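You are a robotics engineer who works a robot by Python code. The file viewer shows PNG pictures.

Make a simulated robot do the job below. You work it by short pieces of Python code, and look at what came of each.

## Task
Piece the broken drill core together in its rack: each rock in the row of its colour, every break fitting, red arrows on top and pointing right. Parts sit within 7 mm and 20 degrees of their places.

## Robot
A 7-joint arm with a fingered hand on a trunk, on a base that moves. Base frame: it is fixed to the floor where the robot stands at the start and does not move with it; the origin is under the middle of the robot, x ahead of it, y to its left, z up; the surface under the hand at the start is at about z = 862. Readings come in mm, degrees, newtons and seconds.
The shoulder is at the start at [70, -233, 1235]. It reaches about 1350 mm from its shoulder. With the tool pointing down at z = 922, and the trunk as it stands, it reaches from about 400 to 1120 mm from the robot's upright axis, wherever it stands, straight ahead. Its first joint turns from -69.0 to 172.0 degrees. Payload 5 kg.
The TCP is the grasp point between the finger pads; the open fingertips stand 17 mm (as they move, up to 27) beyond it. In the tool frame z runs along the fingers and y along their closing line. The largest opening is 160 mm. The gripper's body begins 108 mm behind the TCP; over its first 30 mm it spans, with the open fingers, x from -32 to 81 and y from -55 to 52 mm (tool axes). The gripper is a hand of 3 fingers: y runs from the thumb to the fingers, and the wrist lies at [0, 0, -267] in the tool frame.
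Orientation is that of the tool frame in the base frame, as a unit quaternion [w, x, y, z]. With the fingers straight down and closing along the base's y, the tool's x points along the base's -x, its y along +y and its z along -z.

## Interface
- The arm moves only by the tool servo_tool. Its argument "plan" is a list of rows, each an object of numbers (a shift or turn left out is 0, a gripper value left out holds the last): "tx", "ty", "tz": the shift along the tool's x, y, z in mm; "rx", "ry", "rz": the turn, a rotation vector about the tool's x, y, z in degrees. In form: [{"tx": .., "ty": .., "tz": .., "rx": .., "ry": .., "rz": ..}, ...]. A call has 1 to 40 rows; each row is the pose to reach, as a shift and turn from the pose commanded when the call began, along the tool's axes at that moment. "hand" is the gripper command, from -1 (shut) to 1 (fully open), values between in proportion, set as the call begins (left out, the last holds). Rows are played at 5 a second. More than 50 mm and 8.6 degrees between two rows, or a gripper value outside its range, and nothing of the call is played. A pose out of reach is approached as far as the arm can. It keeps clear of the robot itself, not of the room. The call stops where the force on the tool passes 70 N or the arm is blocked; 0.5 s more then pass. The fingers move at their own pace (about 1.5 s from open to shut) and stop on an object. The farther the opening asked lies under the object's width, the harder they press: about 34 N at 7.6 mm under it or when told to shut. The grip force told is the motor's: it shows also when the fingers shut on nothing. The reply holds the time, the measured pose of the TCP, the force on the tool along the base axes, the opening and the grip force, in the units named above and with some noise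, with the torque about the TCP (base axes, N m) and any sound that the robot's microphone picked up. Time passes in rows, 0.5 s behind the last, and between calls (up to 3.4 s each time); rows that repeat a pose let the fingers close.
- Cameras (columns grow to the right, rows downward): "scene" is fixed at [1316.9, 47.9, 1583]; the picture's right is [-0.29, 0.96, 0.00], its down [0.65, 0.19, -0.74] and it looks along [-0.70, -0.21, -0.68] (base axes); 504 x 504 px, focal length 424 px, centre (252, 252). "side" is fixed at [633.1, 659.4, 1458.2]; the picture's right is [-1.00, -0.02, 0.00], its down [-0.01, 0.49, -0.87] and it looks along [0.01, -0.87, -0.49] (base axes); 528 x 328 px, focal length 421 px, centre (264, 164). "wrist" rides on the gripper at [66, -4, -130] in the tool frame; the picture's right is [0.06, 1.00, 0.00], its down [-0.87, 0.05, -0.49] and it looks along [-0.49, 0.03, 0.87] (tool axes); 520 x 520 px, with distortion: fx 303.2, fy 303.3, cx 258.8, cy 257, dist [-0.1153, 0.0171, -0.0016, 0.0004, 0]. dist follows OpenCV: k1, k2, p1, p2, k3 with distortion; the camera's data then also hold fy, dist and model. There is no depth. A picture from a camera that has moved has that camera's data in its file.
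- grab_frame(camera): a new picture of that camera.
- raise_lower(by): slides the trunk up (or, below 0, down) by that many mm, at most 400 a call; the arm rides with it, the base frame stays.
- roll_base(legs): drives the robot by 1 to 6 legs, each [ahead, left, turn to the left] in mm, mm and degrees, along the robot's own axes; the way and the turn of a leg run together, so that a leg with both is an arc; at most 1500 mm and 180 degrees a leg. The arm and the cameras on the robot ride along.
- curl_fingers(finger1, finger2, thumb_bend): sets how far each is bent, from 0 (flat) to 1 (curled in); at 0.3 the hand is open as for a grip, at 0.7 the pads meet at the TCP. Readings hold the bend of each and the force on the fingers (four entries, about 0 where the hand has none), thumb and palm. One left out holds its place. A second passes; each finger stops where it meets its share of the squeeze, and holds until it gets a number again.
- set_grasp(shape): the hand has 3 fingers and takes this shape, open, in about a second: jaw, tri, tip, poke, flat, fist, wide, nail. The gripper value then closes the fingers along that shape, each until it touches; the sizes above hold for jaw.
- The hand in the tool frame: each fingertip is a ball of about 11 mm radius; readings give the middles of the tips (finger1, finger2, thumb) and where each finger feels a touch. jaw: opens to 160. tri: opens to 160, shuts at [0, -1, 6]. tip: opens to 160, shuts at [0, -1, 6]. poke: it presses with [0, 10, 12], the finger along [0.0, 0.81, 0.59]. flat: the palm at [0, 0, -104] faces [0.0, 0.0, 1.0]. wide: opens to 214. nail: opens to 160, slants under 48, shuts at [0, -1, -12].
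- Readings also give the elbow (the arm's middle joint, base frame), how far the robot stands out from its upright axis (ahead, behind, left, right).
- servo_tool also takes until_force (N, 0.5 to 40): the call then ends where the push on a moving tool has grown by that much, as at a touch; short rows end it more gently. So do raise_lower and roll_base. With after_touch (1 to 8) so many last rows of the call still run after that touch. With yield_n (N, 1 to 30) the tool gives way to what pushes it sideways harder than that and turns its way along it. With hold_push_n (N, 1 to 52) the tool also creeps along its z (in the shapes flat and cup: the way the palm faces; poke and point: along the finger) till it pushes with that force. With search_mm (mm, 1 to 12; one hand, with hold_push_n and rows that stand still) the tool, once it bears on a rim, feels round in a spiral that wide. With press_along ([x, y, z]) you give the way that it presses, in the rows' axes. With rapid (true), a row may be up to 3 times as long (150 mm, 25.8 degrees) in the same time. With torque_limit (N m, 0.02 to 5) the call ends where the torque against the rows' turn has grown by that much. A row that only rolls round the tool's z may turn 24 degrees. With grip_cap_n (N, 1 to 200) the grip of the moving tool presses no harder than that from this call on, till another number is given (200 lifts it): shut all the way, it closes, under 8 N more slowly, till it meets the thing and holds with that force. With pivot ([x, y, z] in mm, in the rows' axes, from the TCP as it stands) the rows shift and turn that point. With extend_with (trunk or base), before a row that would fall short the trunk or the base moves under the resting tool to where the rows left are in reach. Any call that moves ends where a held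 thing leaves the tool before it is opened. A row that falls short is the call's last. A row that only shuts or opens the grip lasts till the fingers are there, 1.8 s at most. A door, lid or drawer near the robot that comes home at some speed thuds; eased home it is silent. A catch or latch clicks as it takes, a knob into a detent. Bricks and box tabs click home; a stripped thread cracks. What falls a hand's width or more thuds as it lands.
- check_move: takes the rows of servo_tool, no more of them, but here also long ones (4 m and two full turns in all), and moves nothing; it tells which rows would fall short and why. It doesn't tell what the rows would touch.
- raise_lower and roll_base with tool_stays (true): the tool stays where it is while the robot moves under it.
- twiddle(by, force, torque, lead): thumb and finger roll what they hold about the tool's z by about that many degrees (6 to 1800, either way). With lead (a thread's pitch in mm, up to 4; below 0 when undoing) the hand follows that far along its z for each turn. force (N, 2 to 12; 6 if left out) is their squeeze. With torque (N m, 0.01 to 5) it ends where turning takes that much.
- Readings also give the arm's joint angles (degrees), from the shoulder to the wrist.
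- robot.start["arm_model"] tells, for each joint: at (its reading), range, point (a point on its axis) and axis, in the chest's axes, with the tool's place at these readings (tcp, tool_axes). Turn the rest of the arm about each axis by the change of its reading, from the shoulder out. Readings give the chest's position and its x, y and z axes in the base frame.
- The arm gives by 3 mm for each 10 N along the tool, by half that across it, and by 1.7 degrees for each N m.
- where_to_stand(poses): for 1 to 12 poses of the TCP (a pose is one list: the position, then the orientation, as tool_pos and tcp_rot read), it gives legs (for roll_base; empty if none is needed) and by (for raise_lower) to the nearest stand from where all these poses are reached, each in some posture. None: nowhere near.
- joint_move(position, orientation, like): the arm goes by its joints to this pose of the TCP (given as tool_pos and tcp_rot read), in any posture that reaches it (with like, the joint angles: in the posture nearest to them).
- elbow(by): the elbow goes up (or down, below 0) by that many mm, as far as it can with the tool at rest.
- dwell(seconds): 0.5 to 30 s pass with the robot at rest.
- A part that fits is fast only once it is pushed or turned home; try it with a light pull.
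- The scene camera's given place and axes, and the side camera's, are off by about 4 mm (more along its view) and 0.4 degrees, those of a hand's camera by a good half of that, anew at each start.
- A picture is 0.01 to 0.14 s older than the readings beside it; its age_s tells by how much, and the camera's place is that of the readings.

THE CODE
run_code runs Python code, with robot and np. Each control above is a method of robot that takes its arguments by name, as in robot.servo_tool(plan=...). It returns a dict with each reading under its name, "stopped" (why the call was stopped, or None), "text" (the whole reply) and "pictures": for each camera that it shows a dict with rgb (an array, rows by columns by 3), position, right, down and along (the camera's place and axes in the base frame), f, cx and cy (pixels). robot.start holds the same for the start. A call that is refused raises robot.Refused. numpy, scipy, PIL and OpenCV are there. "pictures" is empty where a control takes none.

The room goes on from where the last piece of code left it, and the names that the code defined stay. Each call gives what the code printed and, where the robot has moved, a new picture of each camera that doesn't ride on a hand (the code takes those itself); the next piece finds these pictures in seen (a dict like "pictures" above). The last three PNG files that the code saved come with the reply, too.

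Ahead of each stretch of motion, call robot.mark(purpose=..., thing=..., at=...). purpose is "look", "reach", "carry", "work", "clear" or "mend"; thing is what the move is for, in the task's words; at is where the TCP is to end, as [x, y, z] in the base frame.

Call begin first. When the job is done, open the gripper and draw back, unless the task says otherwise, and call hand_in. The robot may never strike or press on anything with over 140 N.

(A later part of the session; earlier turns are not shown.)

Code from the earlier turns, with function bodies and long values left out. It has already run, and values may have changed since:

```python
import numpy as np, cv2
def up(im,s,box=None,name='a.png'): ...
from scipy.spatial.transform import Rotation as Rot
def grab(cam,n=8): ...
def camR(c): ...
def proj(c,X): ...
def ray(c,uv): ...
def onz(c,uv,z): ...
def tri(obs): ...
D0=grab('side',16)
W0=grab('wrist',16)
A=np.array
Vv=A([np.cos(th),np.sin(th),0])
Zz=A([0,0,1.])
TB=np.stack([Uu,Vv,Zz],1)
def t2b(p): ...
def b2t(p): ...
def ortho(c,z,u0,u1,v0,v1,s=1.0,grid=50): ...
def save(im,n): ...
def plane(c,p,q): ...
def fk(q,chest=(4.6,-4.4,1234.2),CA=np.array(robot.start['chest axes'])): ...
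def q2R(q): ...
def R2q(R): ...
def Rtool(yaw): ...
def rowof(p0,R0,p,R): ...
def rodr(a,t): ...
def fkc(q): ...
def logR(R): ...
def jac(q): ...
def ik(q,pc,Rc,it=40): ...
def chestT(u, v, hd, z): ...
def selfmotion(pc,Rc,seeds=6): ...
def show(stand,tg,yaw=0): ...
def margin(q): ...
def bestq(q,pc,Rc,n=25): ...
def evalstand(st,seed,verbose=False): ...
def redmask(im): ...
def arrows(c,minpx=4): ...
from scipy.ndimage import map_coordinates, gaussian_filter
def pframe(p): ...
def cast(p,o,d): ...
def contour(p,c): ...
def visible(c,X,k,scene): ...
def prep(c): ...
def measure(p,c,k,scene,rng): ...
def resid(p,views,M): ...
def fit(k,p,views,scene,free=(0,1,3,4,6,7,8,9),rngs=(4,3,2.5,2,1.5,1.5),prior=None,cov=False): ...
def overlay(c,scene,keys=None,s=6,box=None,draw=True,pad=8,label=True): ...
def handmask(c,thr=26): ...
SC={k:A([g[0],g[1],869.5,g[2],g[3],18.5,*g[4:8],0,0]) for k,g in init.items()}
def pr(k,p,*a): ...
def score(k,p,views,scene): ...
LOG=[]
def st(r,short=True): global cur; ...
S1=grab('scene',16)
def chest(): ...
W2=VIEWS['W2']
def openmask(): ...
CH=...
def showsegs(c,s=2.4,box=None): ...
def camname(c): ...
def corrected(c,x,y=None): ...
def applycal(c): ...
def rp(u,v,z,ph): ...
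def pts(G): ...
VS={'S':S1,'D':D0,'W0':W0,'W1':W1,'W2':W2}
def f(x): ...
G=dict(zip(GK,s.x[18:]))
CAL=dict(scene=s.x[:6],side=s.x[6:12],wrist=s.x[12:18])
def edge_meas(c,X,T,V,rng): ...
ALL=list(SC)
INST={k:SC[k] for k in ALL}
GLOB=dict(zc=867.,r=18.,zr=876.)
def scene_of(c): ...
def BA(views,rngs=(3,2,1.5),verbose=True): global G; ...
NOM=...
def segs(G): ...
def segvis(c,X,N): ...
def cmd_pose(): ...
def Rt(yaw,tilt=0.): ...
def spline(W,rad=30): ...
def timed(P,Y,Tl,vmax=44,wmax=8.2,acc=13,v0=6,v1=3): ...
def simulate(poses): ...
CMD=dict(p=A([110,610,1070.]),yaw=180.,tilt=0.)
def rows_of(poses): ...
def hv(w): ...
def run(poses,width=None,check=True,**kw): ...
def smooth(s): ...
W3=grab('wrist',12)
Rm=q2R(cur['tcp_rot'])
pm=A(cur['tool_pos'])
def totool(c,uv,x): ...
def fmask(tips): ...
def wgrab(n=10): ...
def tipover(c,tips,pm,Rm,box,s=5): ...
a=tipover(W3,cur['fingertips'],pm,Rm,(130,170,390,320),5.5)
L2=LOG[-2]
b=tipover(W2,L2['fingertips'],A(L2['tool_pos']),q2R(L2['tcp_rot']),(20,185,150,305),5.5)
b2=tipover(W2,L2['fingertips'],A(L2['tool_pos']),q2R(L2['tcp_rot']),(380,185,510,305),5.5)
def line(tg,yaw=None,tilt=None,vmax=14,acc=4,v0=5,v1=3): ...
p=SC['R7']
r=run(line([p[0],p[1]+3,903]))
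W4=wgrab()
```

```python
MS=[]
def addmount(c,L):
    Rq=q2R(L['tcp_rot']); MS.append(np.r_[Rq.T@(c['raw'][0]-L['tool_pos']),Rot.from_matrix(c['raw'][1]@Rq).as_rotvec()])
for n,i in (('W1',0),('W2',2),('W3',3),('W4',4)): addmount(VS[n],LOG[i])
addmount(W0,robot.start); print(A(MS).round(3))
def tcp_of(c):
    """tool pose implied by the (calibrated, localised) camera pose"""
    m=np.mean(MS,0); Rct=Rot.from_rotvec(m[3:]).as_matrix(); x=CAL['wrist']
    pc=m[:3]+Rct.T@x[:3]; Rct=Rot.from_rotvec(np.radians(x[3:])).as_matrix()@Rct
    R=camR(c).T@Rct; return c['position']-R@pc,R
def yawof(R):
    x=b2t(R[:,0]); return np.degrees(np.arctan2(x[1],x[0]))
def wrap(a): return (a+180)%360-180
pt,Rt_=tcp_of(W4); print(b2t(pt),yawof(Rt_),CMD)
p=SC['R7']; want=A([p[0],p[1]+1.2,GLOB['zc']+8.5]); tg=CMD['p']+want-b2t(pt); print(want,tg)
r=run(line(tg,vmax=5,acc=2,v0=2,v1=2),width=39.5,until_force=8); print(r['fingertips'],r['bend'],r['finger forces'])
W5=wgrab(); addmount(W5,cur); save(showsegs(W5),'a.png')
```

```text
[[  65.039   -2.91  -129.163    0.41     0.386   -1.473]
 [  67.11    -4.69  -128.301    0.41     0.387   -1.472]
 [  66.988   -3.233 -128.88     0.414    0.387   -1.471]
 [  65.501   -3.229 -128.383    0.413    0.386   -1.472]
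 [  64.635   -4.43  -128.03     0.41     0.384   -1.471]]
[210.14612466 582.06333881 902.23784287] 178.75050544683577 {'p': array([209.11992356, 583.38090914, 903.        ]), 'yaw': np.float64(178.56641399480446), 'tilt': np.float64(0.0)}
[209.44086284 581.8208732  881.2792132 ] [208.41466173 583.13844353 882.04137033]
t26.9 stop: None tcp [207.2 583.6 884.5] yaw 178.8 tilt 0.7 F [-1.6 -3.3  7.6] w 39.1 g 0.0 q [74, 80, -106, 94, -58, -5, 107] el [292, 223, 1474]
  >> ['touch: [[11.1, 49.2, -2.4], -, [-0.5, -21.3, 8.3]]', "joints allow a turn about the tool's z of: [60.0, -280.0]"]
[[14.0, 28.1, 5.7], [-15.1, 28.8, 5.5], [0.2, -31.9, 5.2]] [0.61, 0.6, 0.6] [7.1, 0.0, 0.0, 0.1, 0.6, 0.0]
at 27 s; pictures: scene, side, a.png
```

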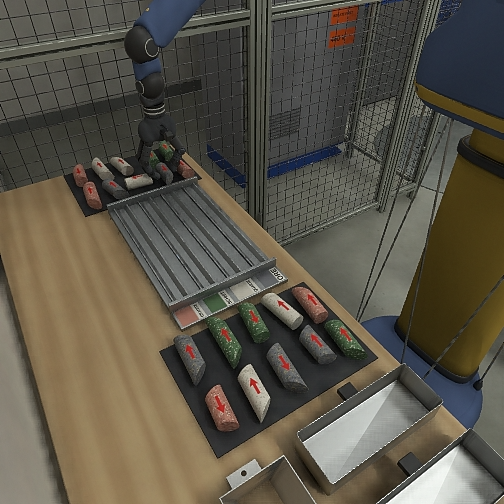

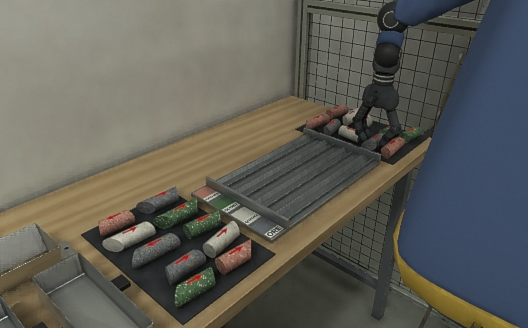

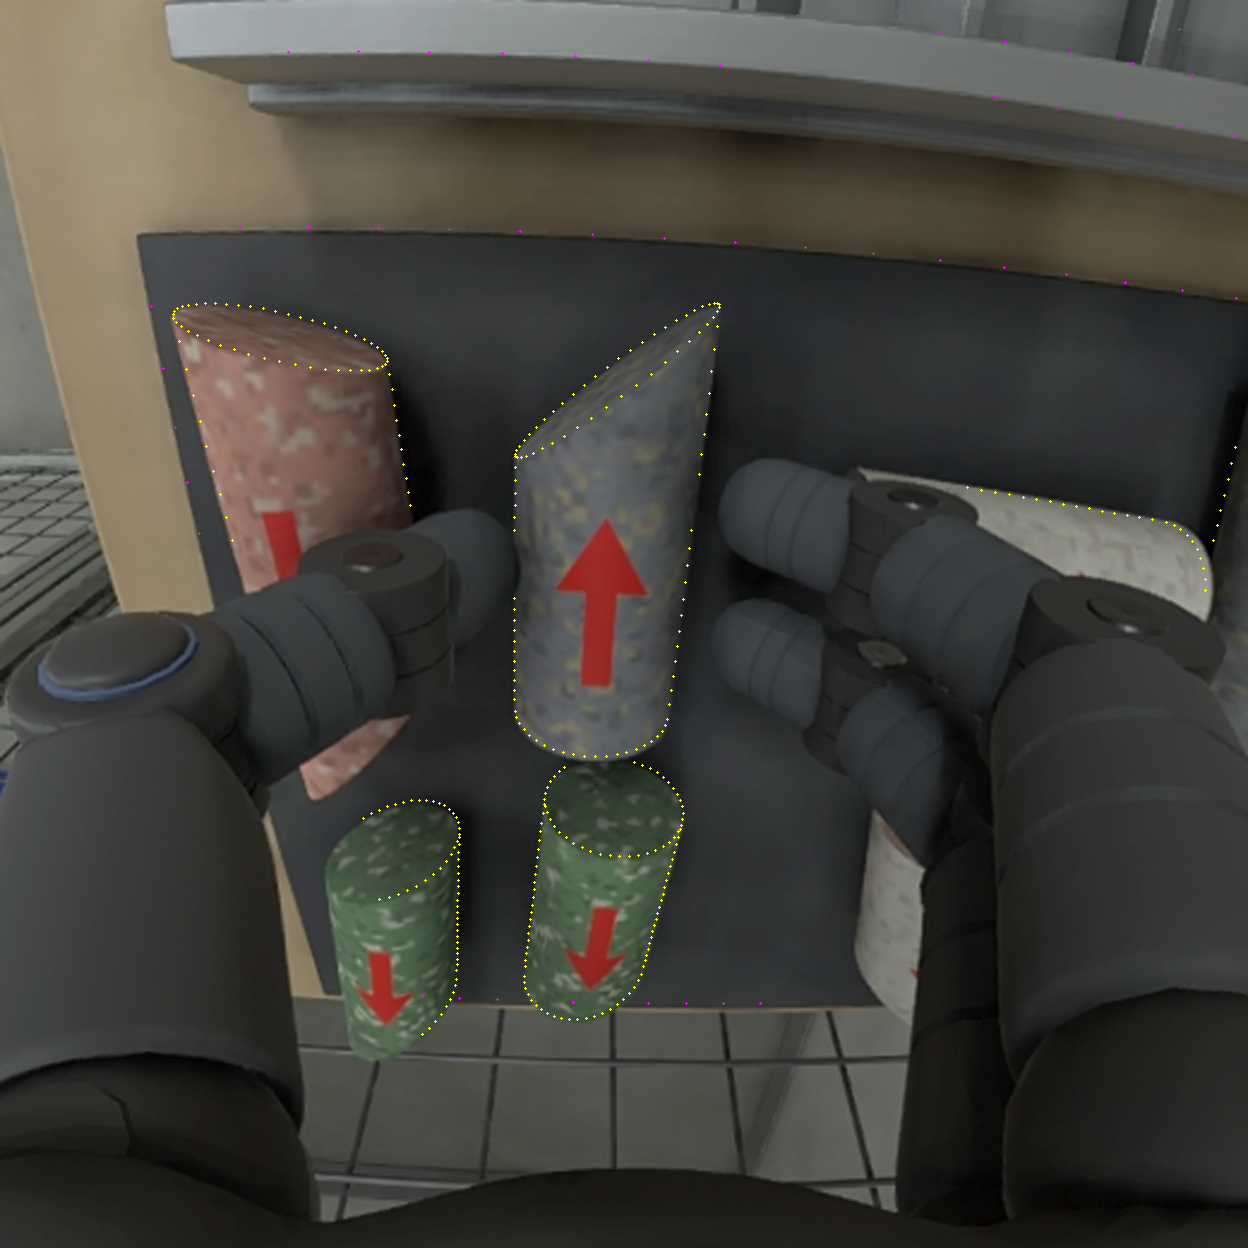

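```python
pc_,Rc_=cmd_pose(); print(b2t(pc_),CMD)
tg=CMD['p']+[0,-1.5,0]
r=run([(tg,CMD['yaw'],0.)]*3,width=20,grip_cap_n=25); print(r['fingertips'],r['bend'],r['finger forces'])
W6=wgrab(); addmount(W6,cur); save(showsegs(W6),'a.png')
```

```text
[208.46159349 583.20409296 882.        ] {'p': array([208.41466173, 583.13844353, 882.04137033]), 'yaw': np.float64(178.56641399480446), 'tilt': np.float64(0.0)}
t28.0 stop: None tcp [208.5 582.3 883. ] yaw 178.8 tilt 0.3 F [1.3 1.8 1.6] w 31.2 g 25.3 q [74, 80, -106, 94, -58, -5, 107] el [291, 225, 1471]
  >> ['mean force: [0.47, 0.19, 4.3]', 'touch: [[15.3, 14.6, 7.7], [-15.2, 15.3, 7.8], [-0.1, -19.4, 8.4]]', "joints allow a turn about the tool's z of: [60.0, -280.0]"]
[[15.7, 22.9, 6.9], [-15.2, 23.3, 6.4], [-0.6, -28.0, 3.9]] [0.64, 0.64, 0.61] [8.5, 9.6, 0.0, 0.0, 15.5, 0.1]
at 28 s; pictures: scene, side, a.png
```

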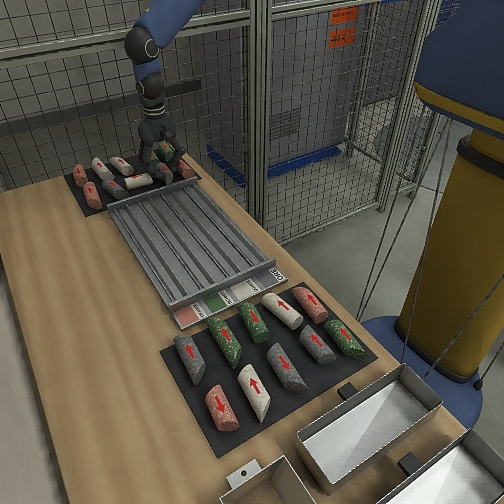

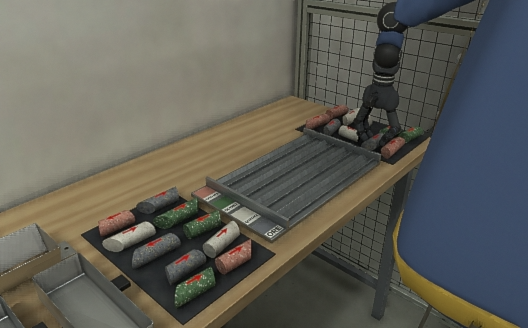

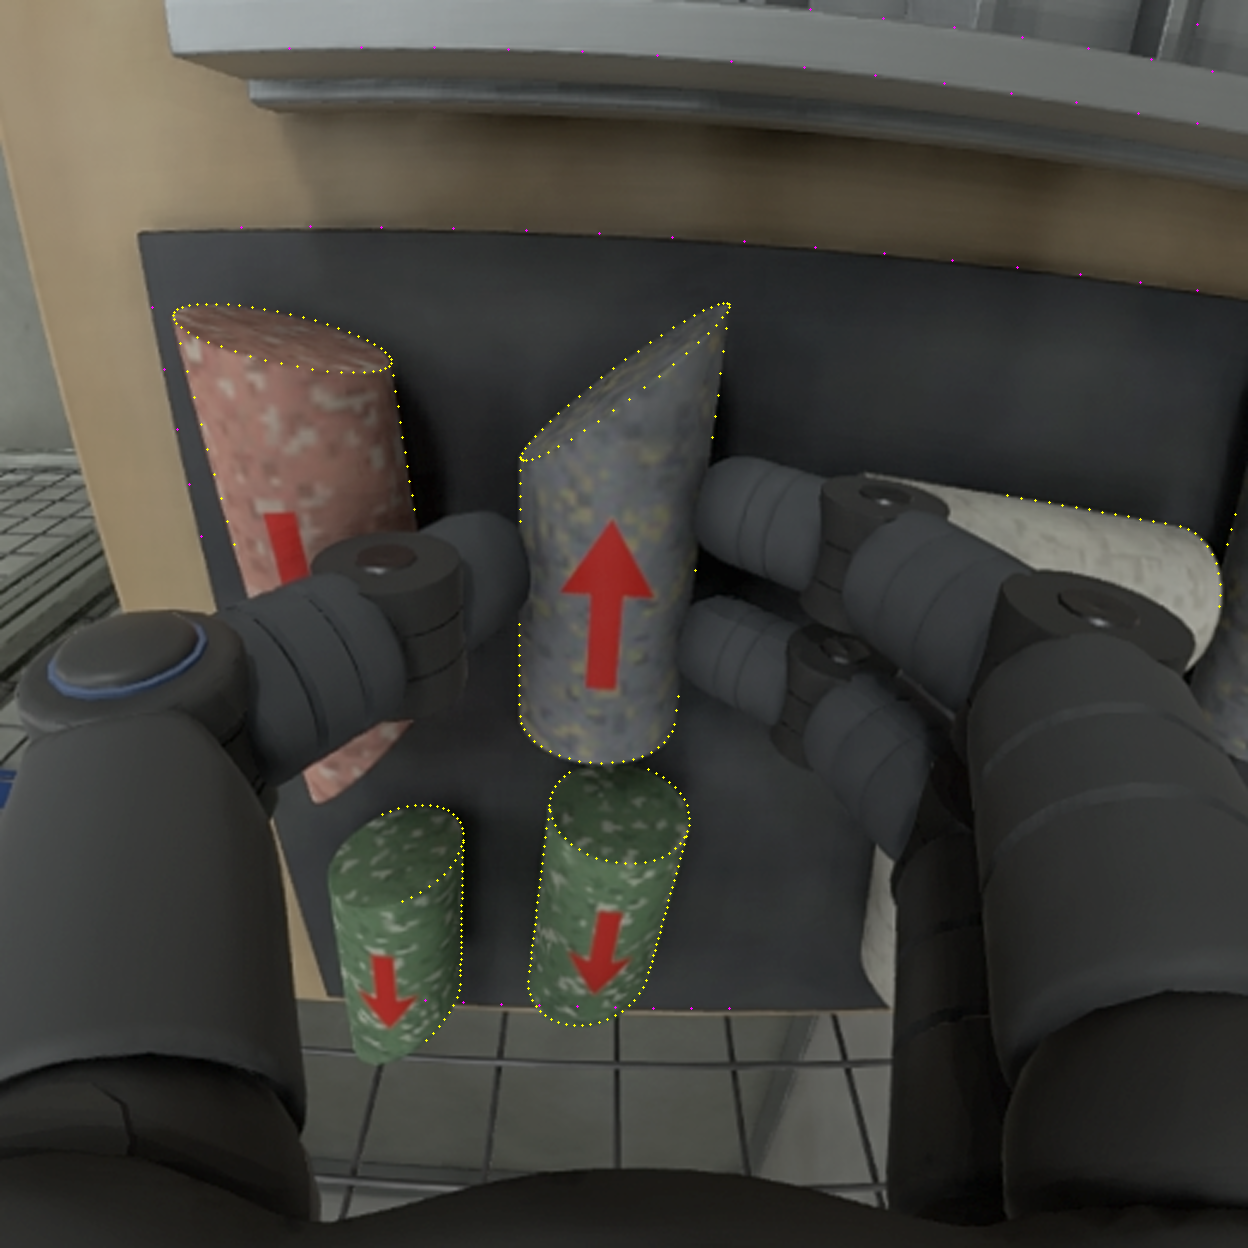

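```python
def rows_of(poses):
    p0=t2b(CMD['p']); R0=Rt(CMD['yaw'],CMD['tilt']); rows=[]
    for p,y,tl in poses:
        r=rowof(p0,R0,t2b(p),Rt(y,tl)); v=A([r['rx'],r['ry'],r['rz']]); want=-(y-CMD['yaw']); n=np.linalg.norm(v)
        if n>90 and v[2]*want<0: v=v/n*(n-360); r.update(rx=float(v[0]),ry=float(v[1]),rz=float(v[2]))
        rows.append({k:round(x,3) for k,x in r.items()})
    return rows
def transfer(tg,yaw,zt,tilt=0.,zfree=None,vmax=44,v0=5,rad=((26,80),(80,26))):
    a=CMD['p']; tg=A(tg,float); W=[a,[a[0],a[1],zt],[tg[0],tg[1],zt],tg]
    P=spline(W,rad); hs=np.linalg.norm(P[:,:2]-a[:2],axis=1)/np.linalg.norm(tg[:2]-a[:2]); s=np.clip((hs-.01)/.98,0,1); s=.6*s+.4*smooth(s)
    return timed(P,CMD['yaw']+(yaw-CMD['yaw'])*s,CMD['tilt']+(tilt-CMD['tilt'])*s,vmax=vmax,v0=v0)
ROWI=dict(ore=0,white=1,green=2,red=3); COL={k:col for col in CH for k in CH[col]}
NAME=dict(red='granite',green='schist',white='quartz',ore='ore')
def thing(k): return '%s piece %d'%(NAME[COL[k]],CH[COL[k]].index(k)+1)
def slot(k,gap0=2.,gap=.3):
    col=COL[k]; i=CH[col].index(k); u=G['uL']+gap0+sum(NOM[j]+gap for j in CH[col][:i])+NOM[k]/2
    return b2t(rp(u,G['vc']+(ROWI[col]-1.5)*70,GLOB['zc']+8.5,G['phi']))
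def inhand(p,c):
    pt,R=tcp_of(c); cen,Rp=pframe(p); return R.T@(cen-pt),R.T@Rp
def tcp_for(ih,cen,yawp,yawnear):
    """tool pose (level) that brings the held piece's centre to cen with heading yawp"""
    d=np.degrees(np.arctan2(ih[1][1,0],ih[1][0,0]))   # piece heading about tool z
    y=yawp+d; y=yawnear+wrap(y-yawnear); return b2t(t2b(cen)-Rtool(y)@ih[0]),y
sc={k:SC[k] for k in ALL}
p,e=fit('R7',SC['R7'],[W6],sc,free=(0,1,2,3),rngs=(4,3,2,1.5)); pr('R7',p,e); IH=inhand(p,W6); print(IH[0].round(1),IH[1].round(3))
s7=slot('R7'); tg,y=tcp_for(IH,s7+[6,0,14],G['phi'],360); print(s7,tg,y)
poses=transfer(tg,y,945); print(len(poses),simulate(poses))
for q in poses: print(q[0].round(),round(q[1]),end=' | ')
print(robot.check_move(plan=rows_of(poses))['text'])
```

```text
R7   u  209.6 v 580.5 z 873.0 yaw 178.6 L  75.1 r 18.0 tail( 0.00  0.00) head(-0.84  0.00) roll  0.0 0.17
[-0.9 -1.8 10.3] [[ 1.     0.004  0.001]
 [ 0.004 -1.     0.006]
 [ 0.001 -0.006 -1.   ]]
[-265.04638431  549.80099568  881.2792132 ] [-258.11587497  548.03344242  905.58436221] 360.082704249839
28 {'q': [78, 48, -110, 121, -68, -21, -18], 'margin': 14, 'elbow_u': 301, 'j7': (-18, 108)}
[208. 582. 893.] 179 | [208. 582. 916.] 179 | [189. 580. 938.] 182 | [161. 578. 944.] 190 | [138. 577. 945.] 198 | [116. 575. 945.] 206 | [ 96. 574. 945.] 214 | [ 77. 572. 945.] 222 | [ 59. 571. 945.] 230 | [ 41. 570. 945.] 238 | [ 24. 568. 945.] 246 | [  7. 567. 945.] 254 | [-10. 566. 945.] 262 | [-27. 565. 945.] 270 | [-44. 563. 945.] 278 | [-61. 562. 945.] 286 | [-78. 561. 945.] 294 | [-95. 560. 945.] 302 | [-113.  558.  945.] 310 | [-131.  557.  945.] 318 | [-151.  556.  945.] 326 | [-171.  554.  945.] 334 | [-193.  553.  945.] 342 | [-216.  551.  943.] 350 | [-238.  550.  939.] 356 | [-255.  548.  928.] 360 | [-258.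  548.  913.] 360 | [-258.  548.  906.] 360 | every row is in reach
fingertips at the last pose, as now bent (base frame): [[555.0, -163.0, 899.0], [575.0, -140.0, 899.0], [603.0, -185.0, 901.0]]
at 28 s; pictures: scene, side
```

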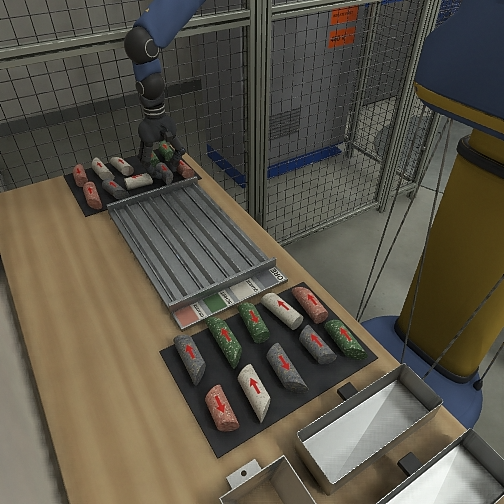

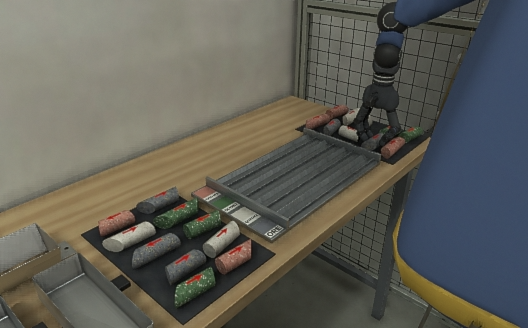

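```python
robot.mark(purpose='carry',thing=thing('R7'),at=t2b(tcp_for(IH,s7,G['phi'],360)[0]).tolist())
r=run(poses); print(r['fingertips'],r['finger forces'])
W7=wgrab(); addmount(W7,cur)
def held_guess(k,ih,c):
    pt,R=tcp_of(c); p=SC[k].copy(); p[:3]=b2t(pt+R@ih[0]); Rp=TB.T@R@ih[1]; p[3]=np.degrees(np.arctan2(Rp[1,0],Rp[0,0])); p[11]=-np.degrees(np.arcsin(Rp[2,0])); p[10]=np.degrees(np.arctan2(Rp[2,1],Rp[2,2])); return p
SC['R7']=held_guess('R7',IH,W7); pr('R7',SC['R7'])
save(showsegs(W7),'a.png')
p,e=fit('R7',SC['R7'],[W7],SC,free=(0,1,2,3),rngs=(5,4,3,2,1.5)); pr('R7',p,e); print(inhand(p,W7)[0].round(1))
```

```text
t29.1 stop: stopped in row 4: the held thing left the tool; the commanded pose is now the measured one tcp [206.3 581.  917. ] yaw 179.0 tilt 0.4 F [0.7 0.2 0. ] w 21.0 g 0.1 q [75, 81, -103, 96, -62, -6, 108] el [299, 210, 1481]
  >> ["joints allow a turn about the tool's z of: [60.0, -280.0]", 'stopped in row 4: the held thing left the tool; the commanded pose is now the measured one']
[[15.3, 19.6, 6.2], [-14.8, 19.9, 6.2], [0.1, -22.4, 5.7]] [0.1, 0.1, 0.0, 0.0, 0.0, 0.0]
R7   u  206.6 v 579.8 z 906.0 yaw 178.7 L  75.1 r 18.0 tail( 0.00  0.00) head(-0.84  0.00) roll  0.1
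R7   u  209.2 v 581.1 z 902.2 yaw 181.9 L  75.1 r 18.0 tail( 0.00  0.00) head(-0.84  0.00) roll  0.1 0.19
[-3.5 -0.3 14.1]
at 29 s; pictures: scene, side, a.png
```

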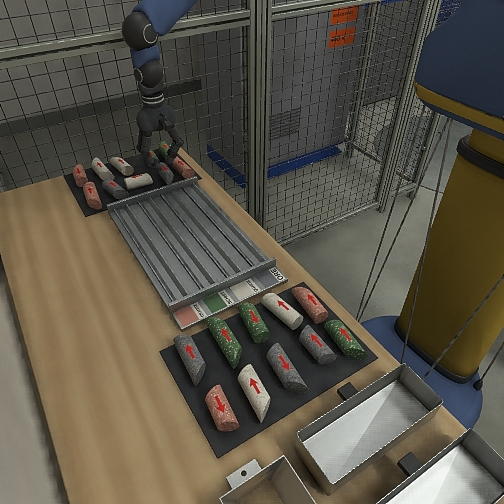

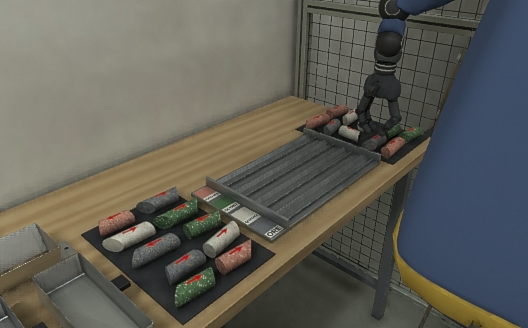

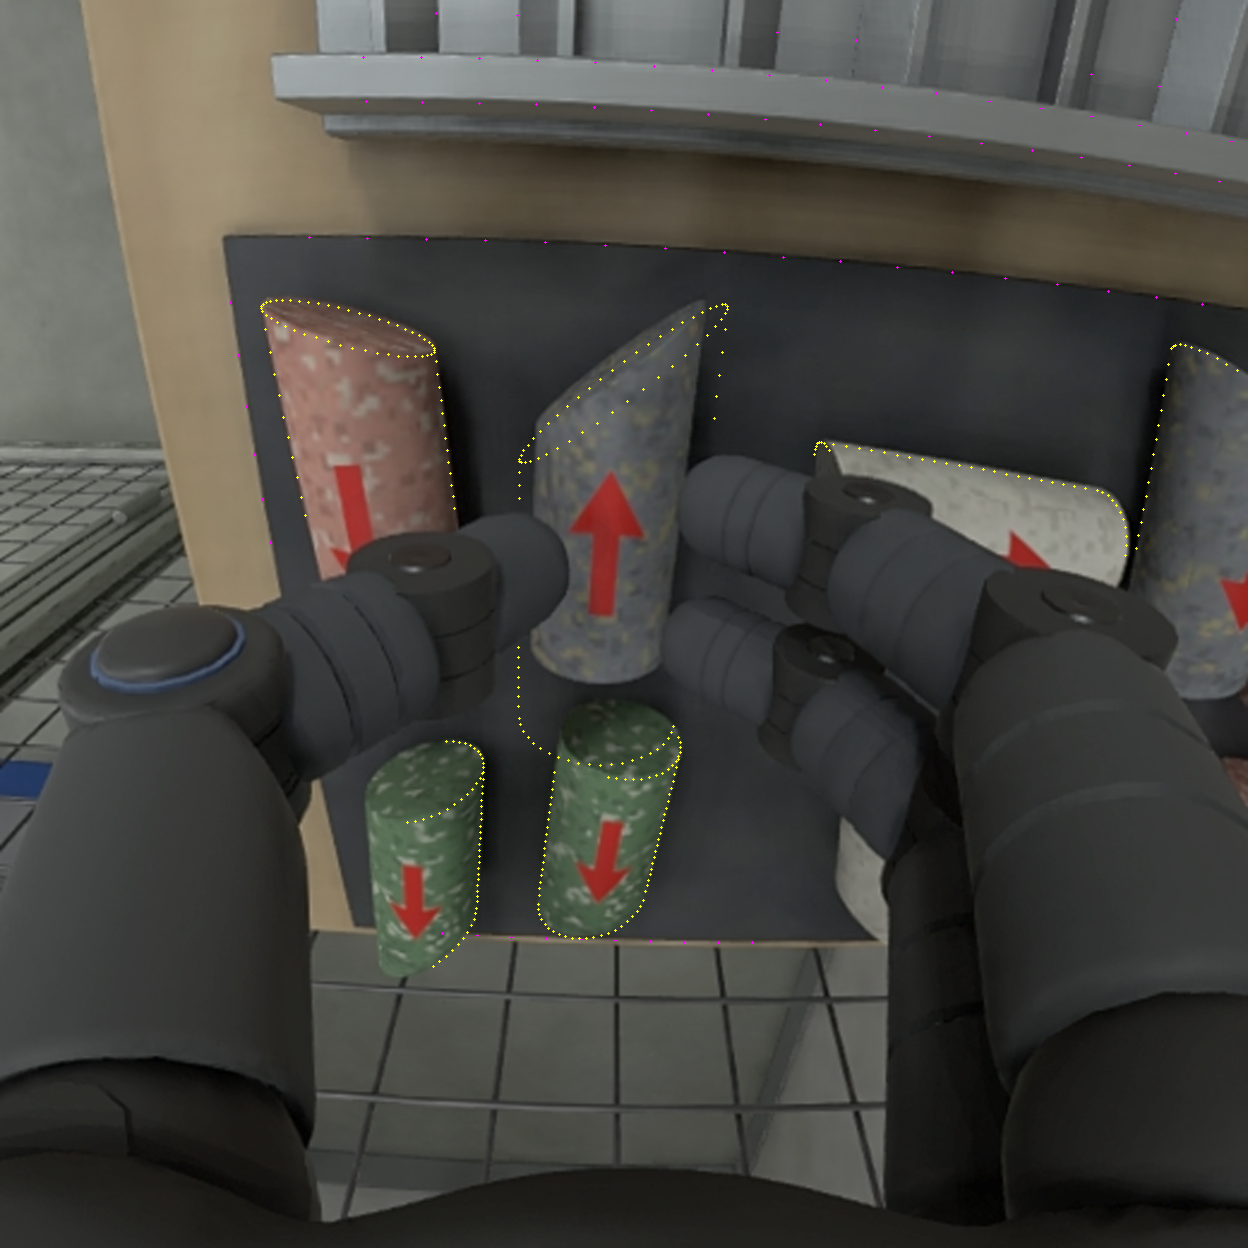

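```python
pc_,Rc_=cmd_pose(); print(b2t(pc_),yawof(Rc_),Rot.from_matrix(Rtool(yawof(Rc_)).T@Rc_).as_rotvec(degrees=True))
SC['R7']=INST['R7']; 
p,e=fit('R7',SC['R7'],[W7],SC,free=(0,1,3),rngs=(4,3,2,1.5)); pr('R7',SC['R7']); pr('R7',p,e)
im=overlay(W4,SC,s=7,box=(290,180,490,330),draw=False); save((255*(im/255.)**.6).astype(np.uint8),'a.png')
im=overlay(W4,SC,s=7,box=(20,190,220,340),draw=False); save((255*(im/255.)**.6).astype(np.uint8),'b.png')
S3=grab('scene',16); applycal(S3); im=overlay(S3,SC,s=12,box=(120,85,210,185),draw=False); save((255*(im/255.)**.7).astype(np.uint8),'c.png')
```

```text
[207.18435489 580.86765564 916.5       ] 178.97895780455477 [-0.39228534 -0.01464247 -0.00005013]
R7   u  209.4 v 580.6 z 872.8 yaw 178.5 L  75.1 r 18.0 tail( 0.00  0.00) head(-0.84  0.00) roll  0.0
R7   u  208.5 v 579.6 z 872.8 yaw 178.2 L  75.1 r 18.0 tail( 0.00  0.00) head(-0.84  0.00) roll  0.0 0.2
at 29 s; pictures: scene, side, a.png, b.png, c.png
```

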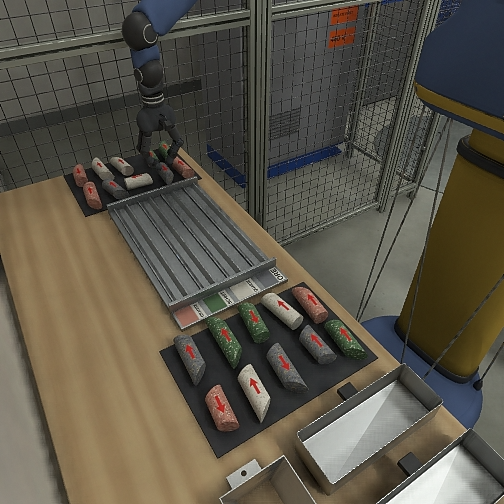

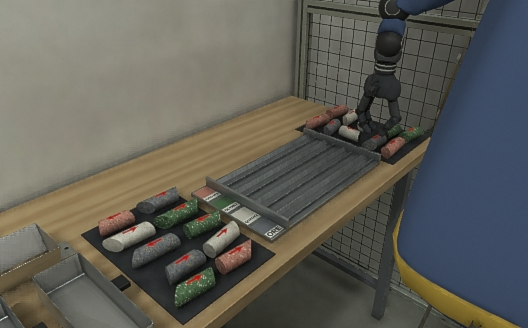

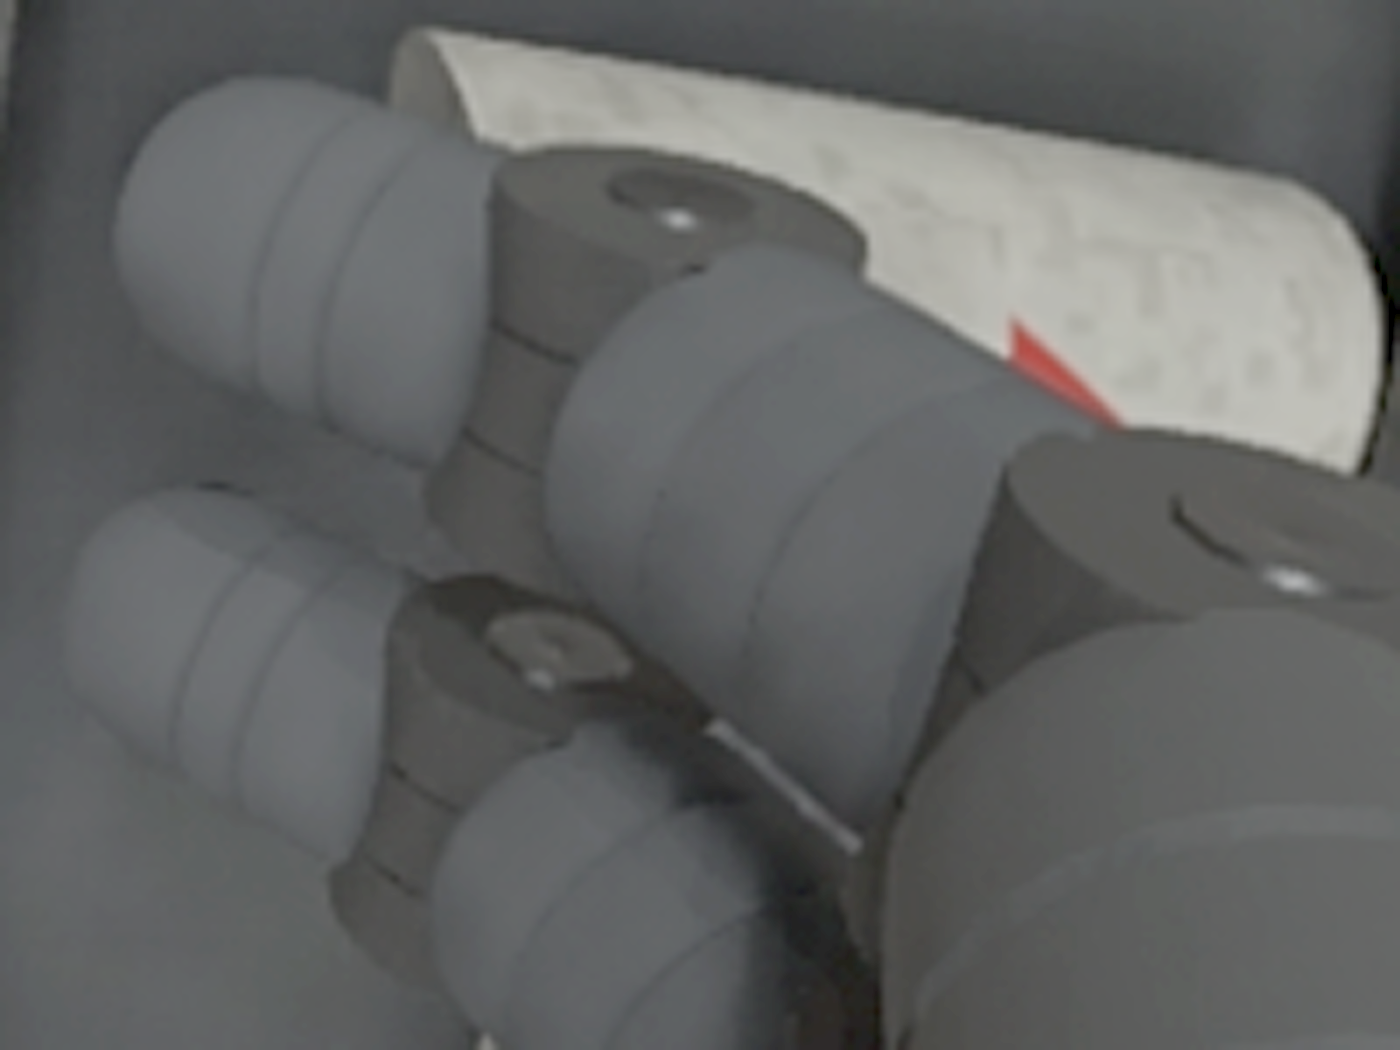

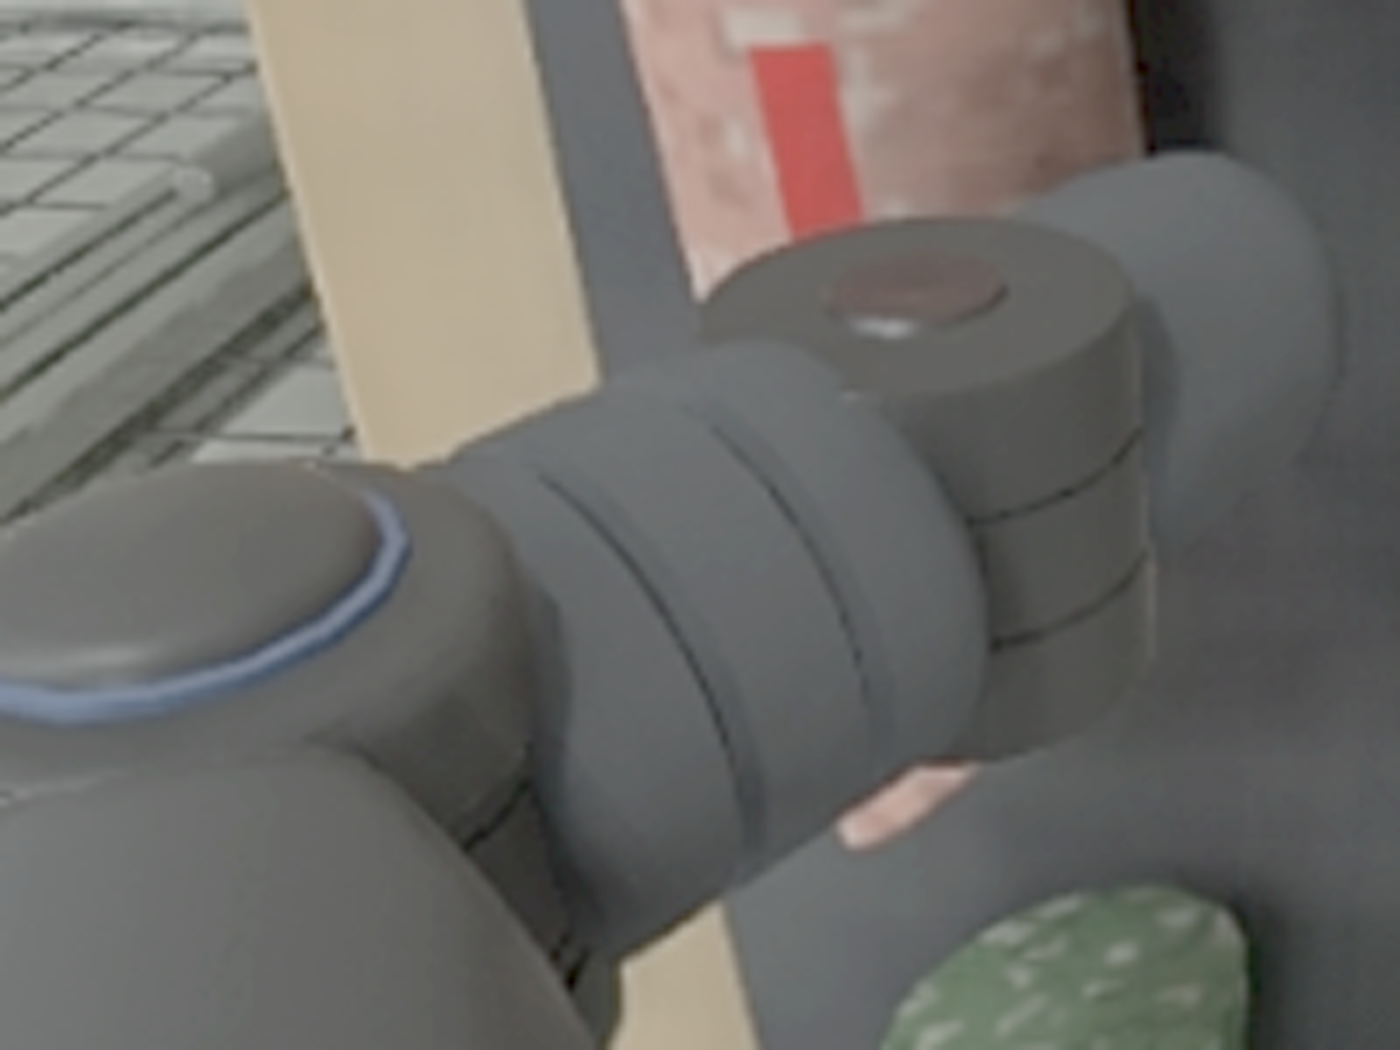

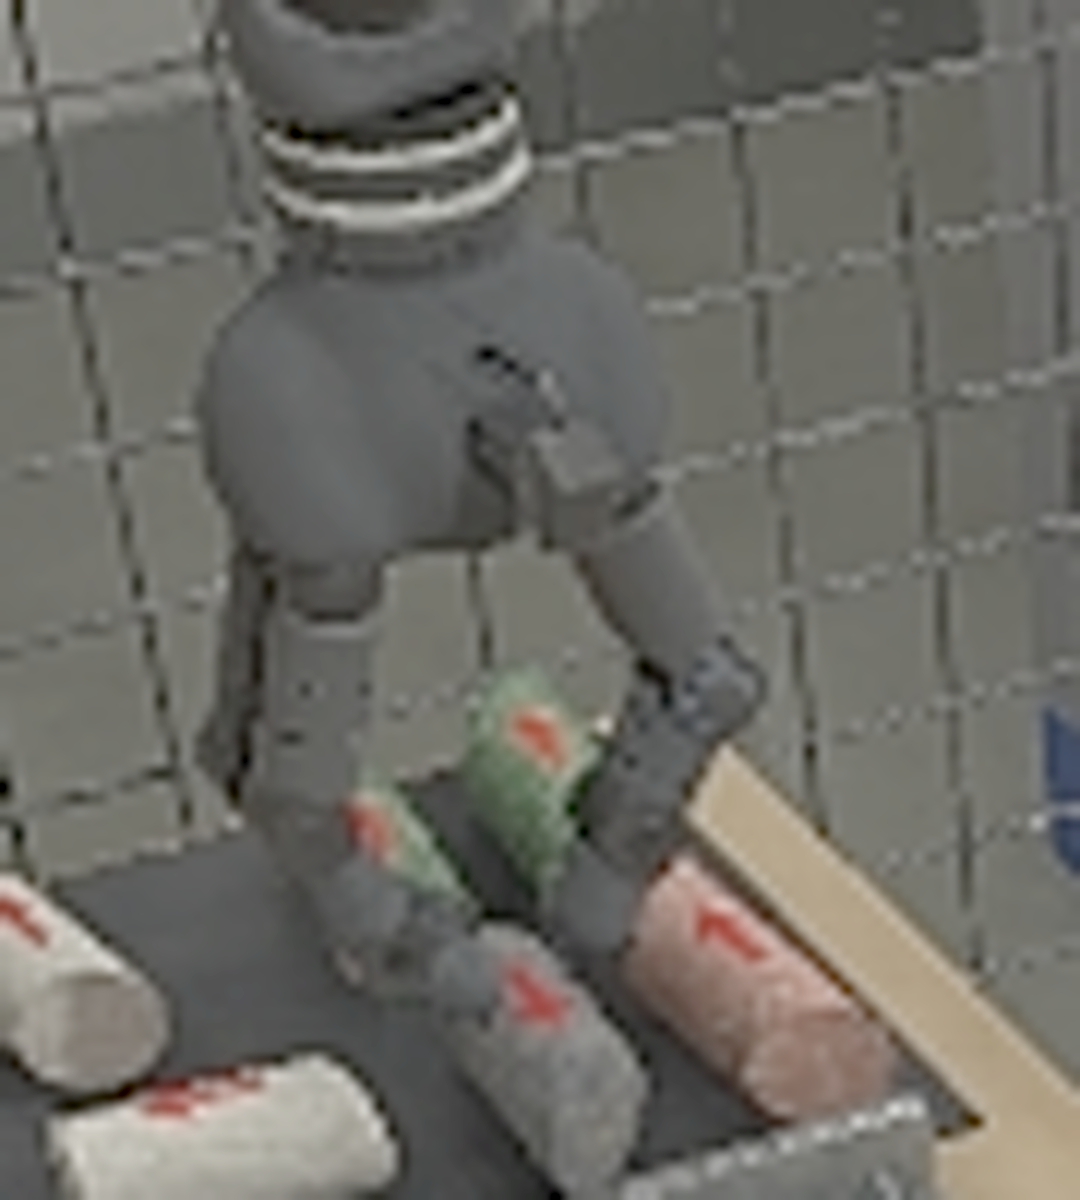

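```python
pt,R=tcp_of(W4); o=R.T@(W4['position']-pt)
def tl(uv,x):
    d=R.T@ray(W4,A(uv,float)); return (o+d*(x-o[0])/d[0]).round(1)
for hw in (9,10,11,12,13):
    print(hw,'f1',tl((290+677/7,180+215/7),15+hw),'f2',tl((290+555/7,180+660/7),-15+hw),'edges',tl((290+492/7,180+190/7),15+hw),tl((290+865/7,180+245/7),15+hw),'low',tl((290+425/7,180+495/7),15-hw),'pip',tl((290+1290/7,180+555/7),17+hw))
for hw in (10,11,12,13,14):
    print(hw,'th',tl((20+915/7,190+305/7),hw),'edges',tl((20+700/7,190+325/7),hw),tl((20+1135/7,190+290/7),hw),'low',tl((20+1155/7,190+665/7),-hw))
```

```text
9 f1 [24.  52.9 -8.8] f2 [ -6.   52.  -11.2] edges [24.  42.  -6.9] [ 24.   63.8 -11.5] low [  6.   40.3 -12.2] pip [ 26.   64.1 -51.7]
10 f1 [ 25.   51.6 -11.7] f2 [ -5.   51.2 -12.8] edges [25.  40.9 -9.8] [ 25.   62.1 -14.3] low [  5.   41.1 -10.2] pip [ 27.   62.4 -53.6]
11 f1 [ 26.   50.2 -14.6] f2 [ -4.   50.5 -14.4] edges [ 26.   39.8 -12.8] [ 26.   60.4 -17.1] low [ 4.  41.8 -8.3] pip [ 28.   60.6 -55.5]
12 f1 [ 27.   48.8 -17.5] f2 [ -3.   49.7 -16.1] edges [ 27.   38.7 -15.7] [ 27.   58.8 -19.9] low [ 3.  42.6 -6.3] pip [ 29.   58.9 -57.5]
13 f1 [ 28.   47.4 -20.4] f2 [ -2.   48.9 -17.7] edges [ 28.   37.6 -18.6] [ 28.   57.1 -22.8] low [ 2.  43.3 -4.4] pip [ 30.   57.1 -59.4]
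10 th [ 10.  -43.7 -14.9] edges [ 10. -55. -19.] [ 10.  -31.6 -11.2] low [-10.  -29.4 -21.3]
11 th [ 11.  -43.  -16.9] edges [ 11.  -54.1 -20.9] [ 11.  -31.  -13.3] low [-11.  -29.7 -19.9]
12 th [ 12.  -42.3 -19. ] edges [ 12.  -53.1 -22.9] [ 12.  -30.5 -15.4] low [-12.  -30.1 -18.5]
13 th [ 13.  -41.5 -21. ] edges [ 13.  -52.2 -24.8] [ 13.  -30.  -17.5] low [-13.  -30.4 -17.1]
14 th [ 14.  -40.8 -23. ] edges [ 14.  -51.2 -26.8] [ 14.  -29.5 -19.6] low [-14.  -30.8 -15.7]
at 29 s; pictures: none, as the robot has not moved
```

```python
def lines(c):
    g=gaussian_filter(c['f32'].mean(2),.6); return np.abs(g-cv2.medianBlur(g.astype(np.uint8),7))
LI={n:lines(c) for n,c in (('W2',W2),('W3',W3),('W4',W4))}
vv,zz=np.meshgrid(np.arange(560,700,1.),np.arange(690,830,1.)); best=[]
def samp(n,c,u0,sl):
    q=proj(c,t2b(np.stack([u0+sl*(vv-650),vv,zz],-1)))-.5; return map_coordinates(LI[n],[q[...,1],q[...,0]],order=1),q
vv,zz=np.meshgrid(np.arange(560,660,1.),np.arange(730,880,1.))
for u0 in np.arange(410,500,2.):
    for sl in np.arange(-.12,.061,.02):
        a,qa=samp('W2',W2,u0,sl); b,qb=samp('W3',W3,u0,sl); ok=(qa[...,1]>358)&(qb[...,1]>392)&(qb[...,1]<480)&(qb[...,0]<370)
        if ok.sum()>1500: best.append((np.corrcoef(a[ok],b[ok])[0,1],u0,round(sl,2),ok.sum()))
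best.sort(reverse=True); print(best[:6])
n1,d1=plane(S1,(0,243/4),(555/4,143/4)); n2,d2=plane(D0,(270+170/4,33/4),(270+850/4,124/4))
for v in [300,500,700,900]:
    X=np.linalg.solve(np.stack([n1,n2,Vv]),[d1,d2,v]); print(b2t(X).round())
def rect(c,u0,sl):
    v,z=np.meshgrid(np.arange(1100,0,-1.5),np.arange(1400,600,-1.5)); q=proj(c,t2b(np.stack([u0+sl*(v-650),v,z],-1)))-.5
    return cv2.remap(c['rgb'],q[...,0].astype(np.float32),q[...,1].astype(np.float32),cv2.INTER_CUBIC)
u0,sl=best[0][1:3]
save(np.vstack([np.hstack([rect(S1,u0,sl),rect(D0,u0,sl)]),np.hstack([rect(W2,u0,sl),rect(S3,u0,sl)])]),'a.png')
```

```text
[(np.float64(0.882900091509149), np.float64(454.0), np.float64(0.0), np.int64(4710)), (np.float64(0.8823007720377981), np.float64(456.0), np.float64(0.04), np.int64(4732)), (np.float64(0.8811187589630597), np.float64(456.0), np.float64(0.02), np.int64(4787)), (np.float64(0.8805111571306552), np.float64(454.0), np.float64(0.02), np.int64(4649)), (np.float64(0.8794633881080527), np.float64(454.0), np.float64(-0.02), np.int64(4774)), (np.float64(0.8792371715270825), np.float64(456.0), np.float64(0.06), np.int64(4673))]
[ 499.  300. 1194.]
[ 490.  500. 1195.]
[ 481.  700. 1195.]
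[ 471.  900. 1196.]
at 29 s; pictures: a.png
```

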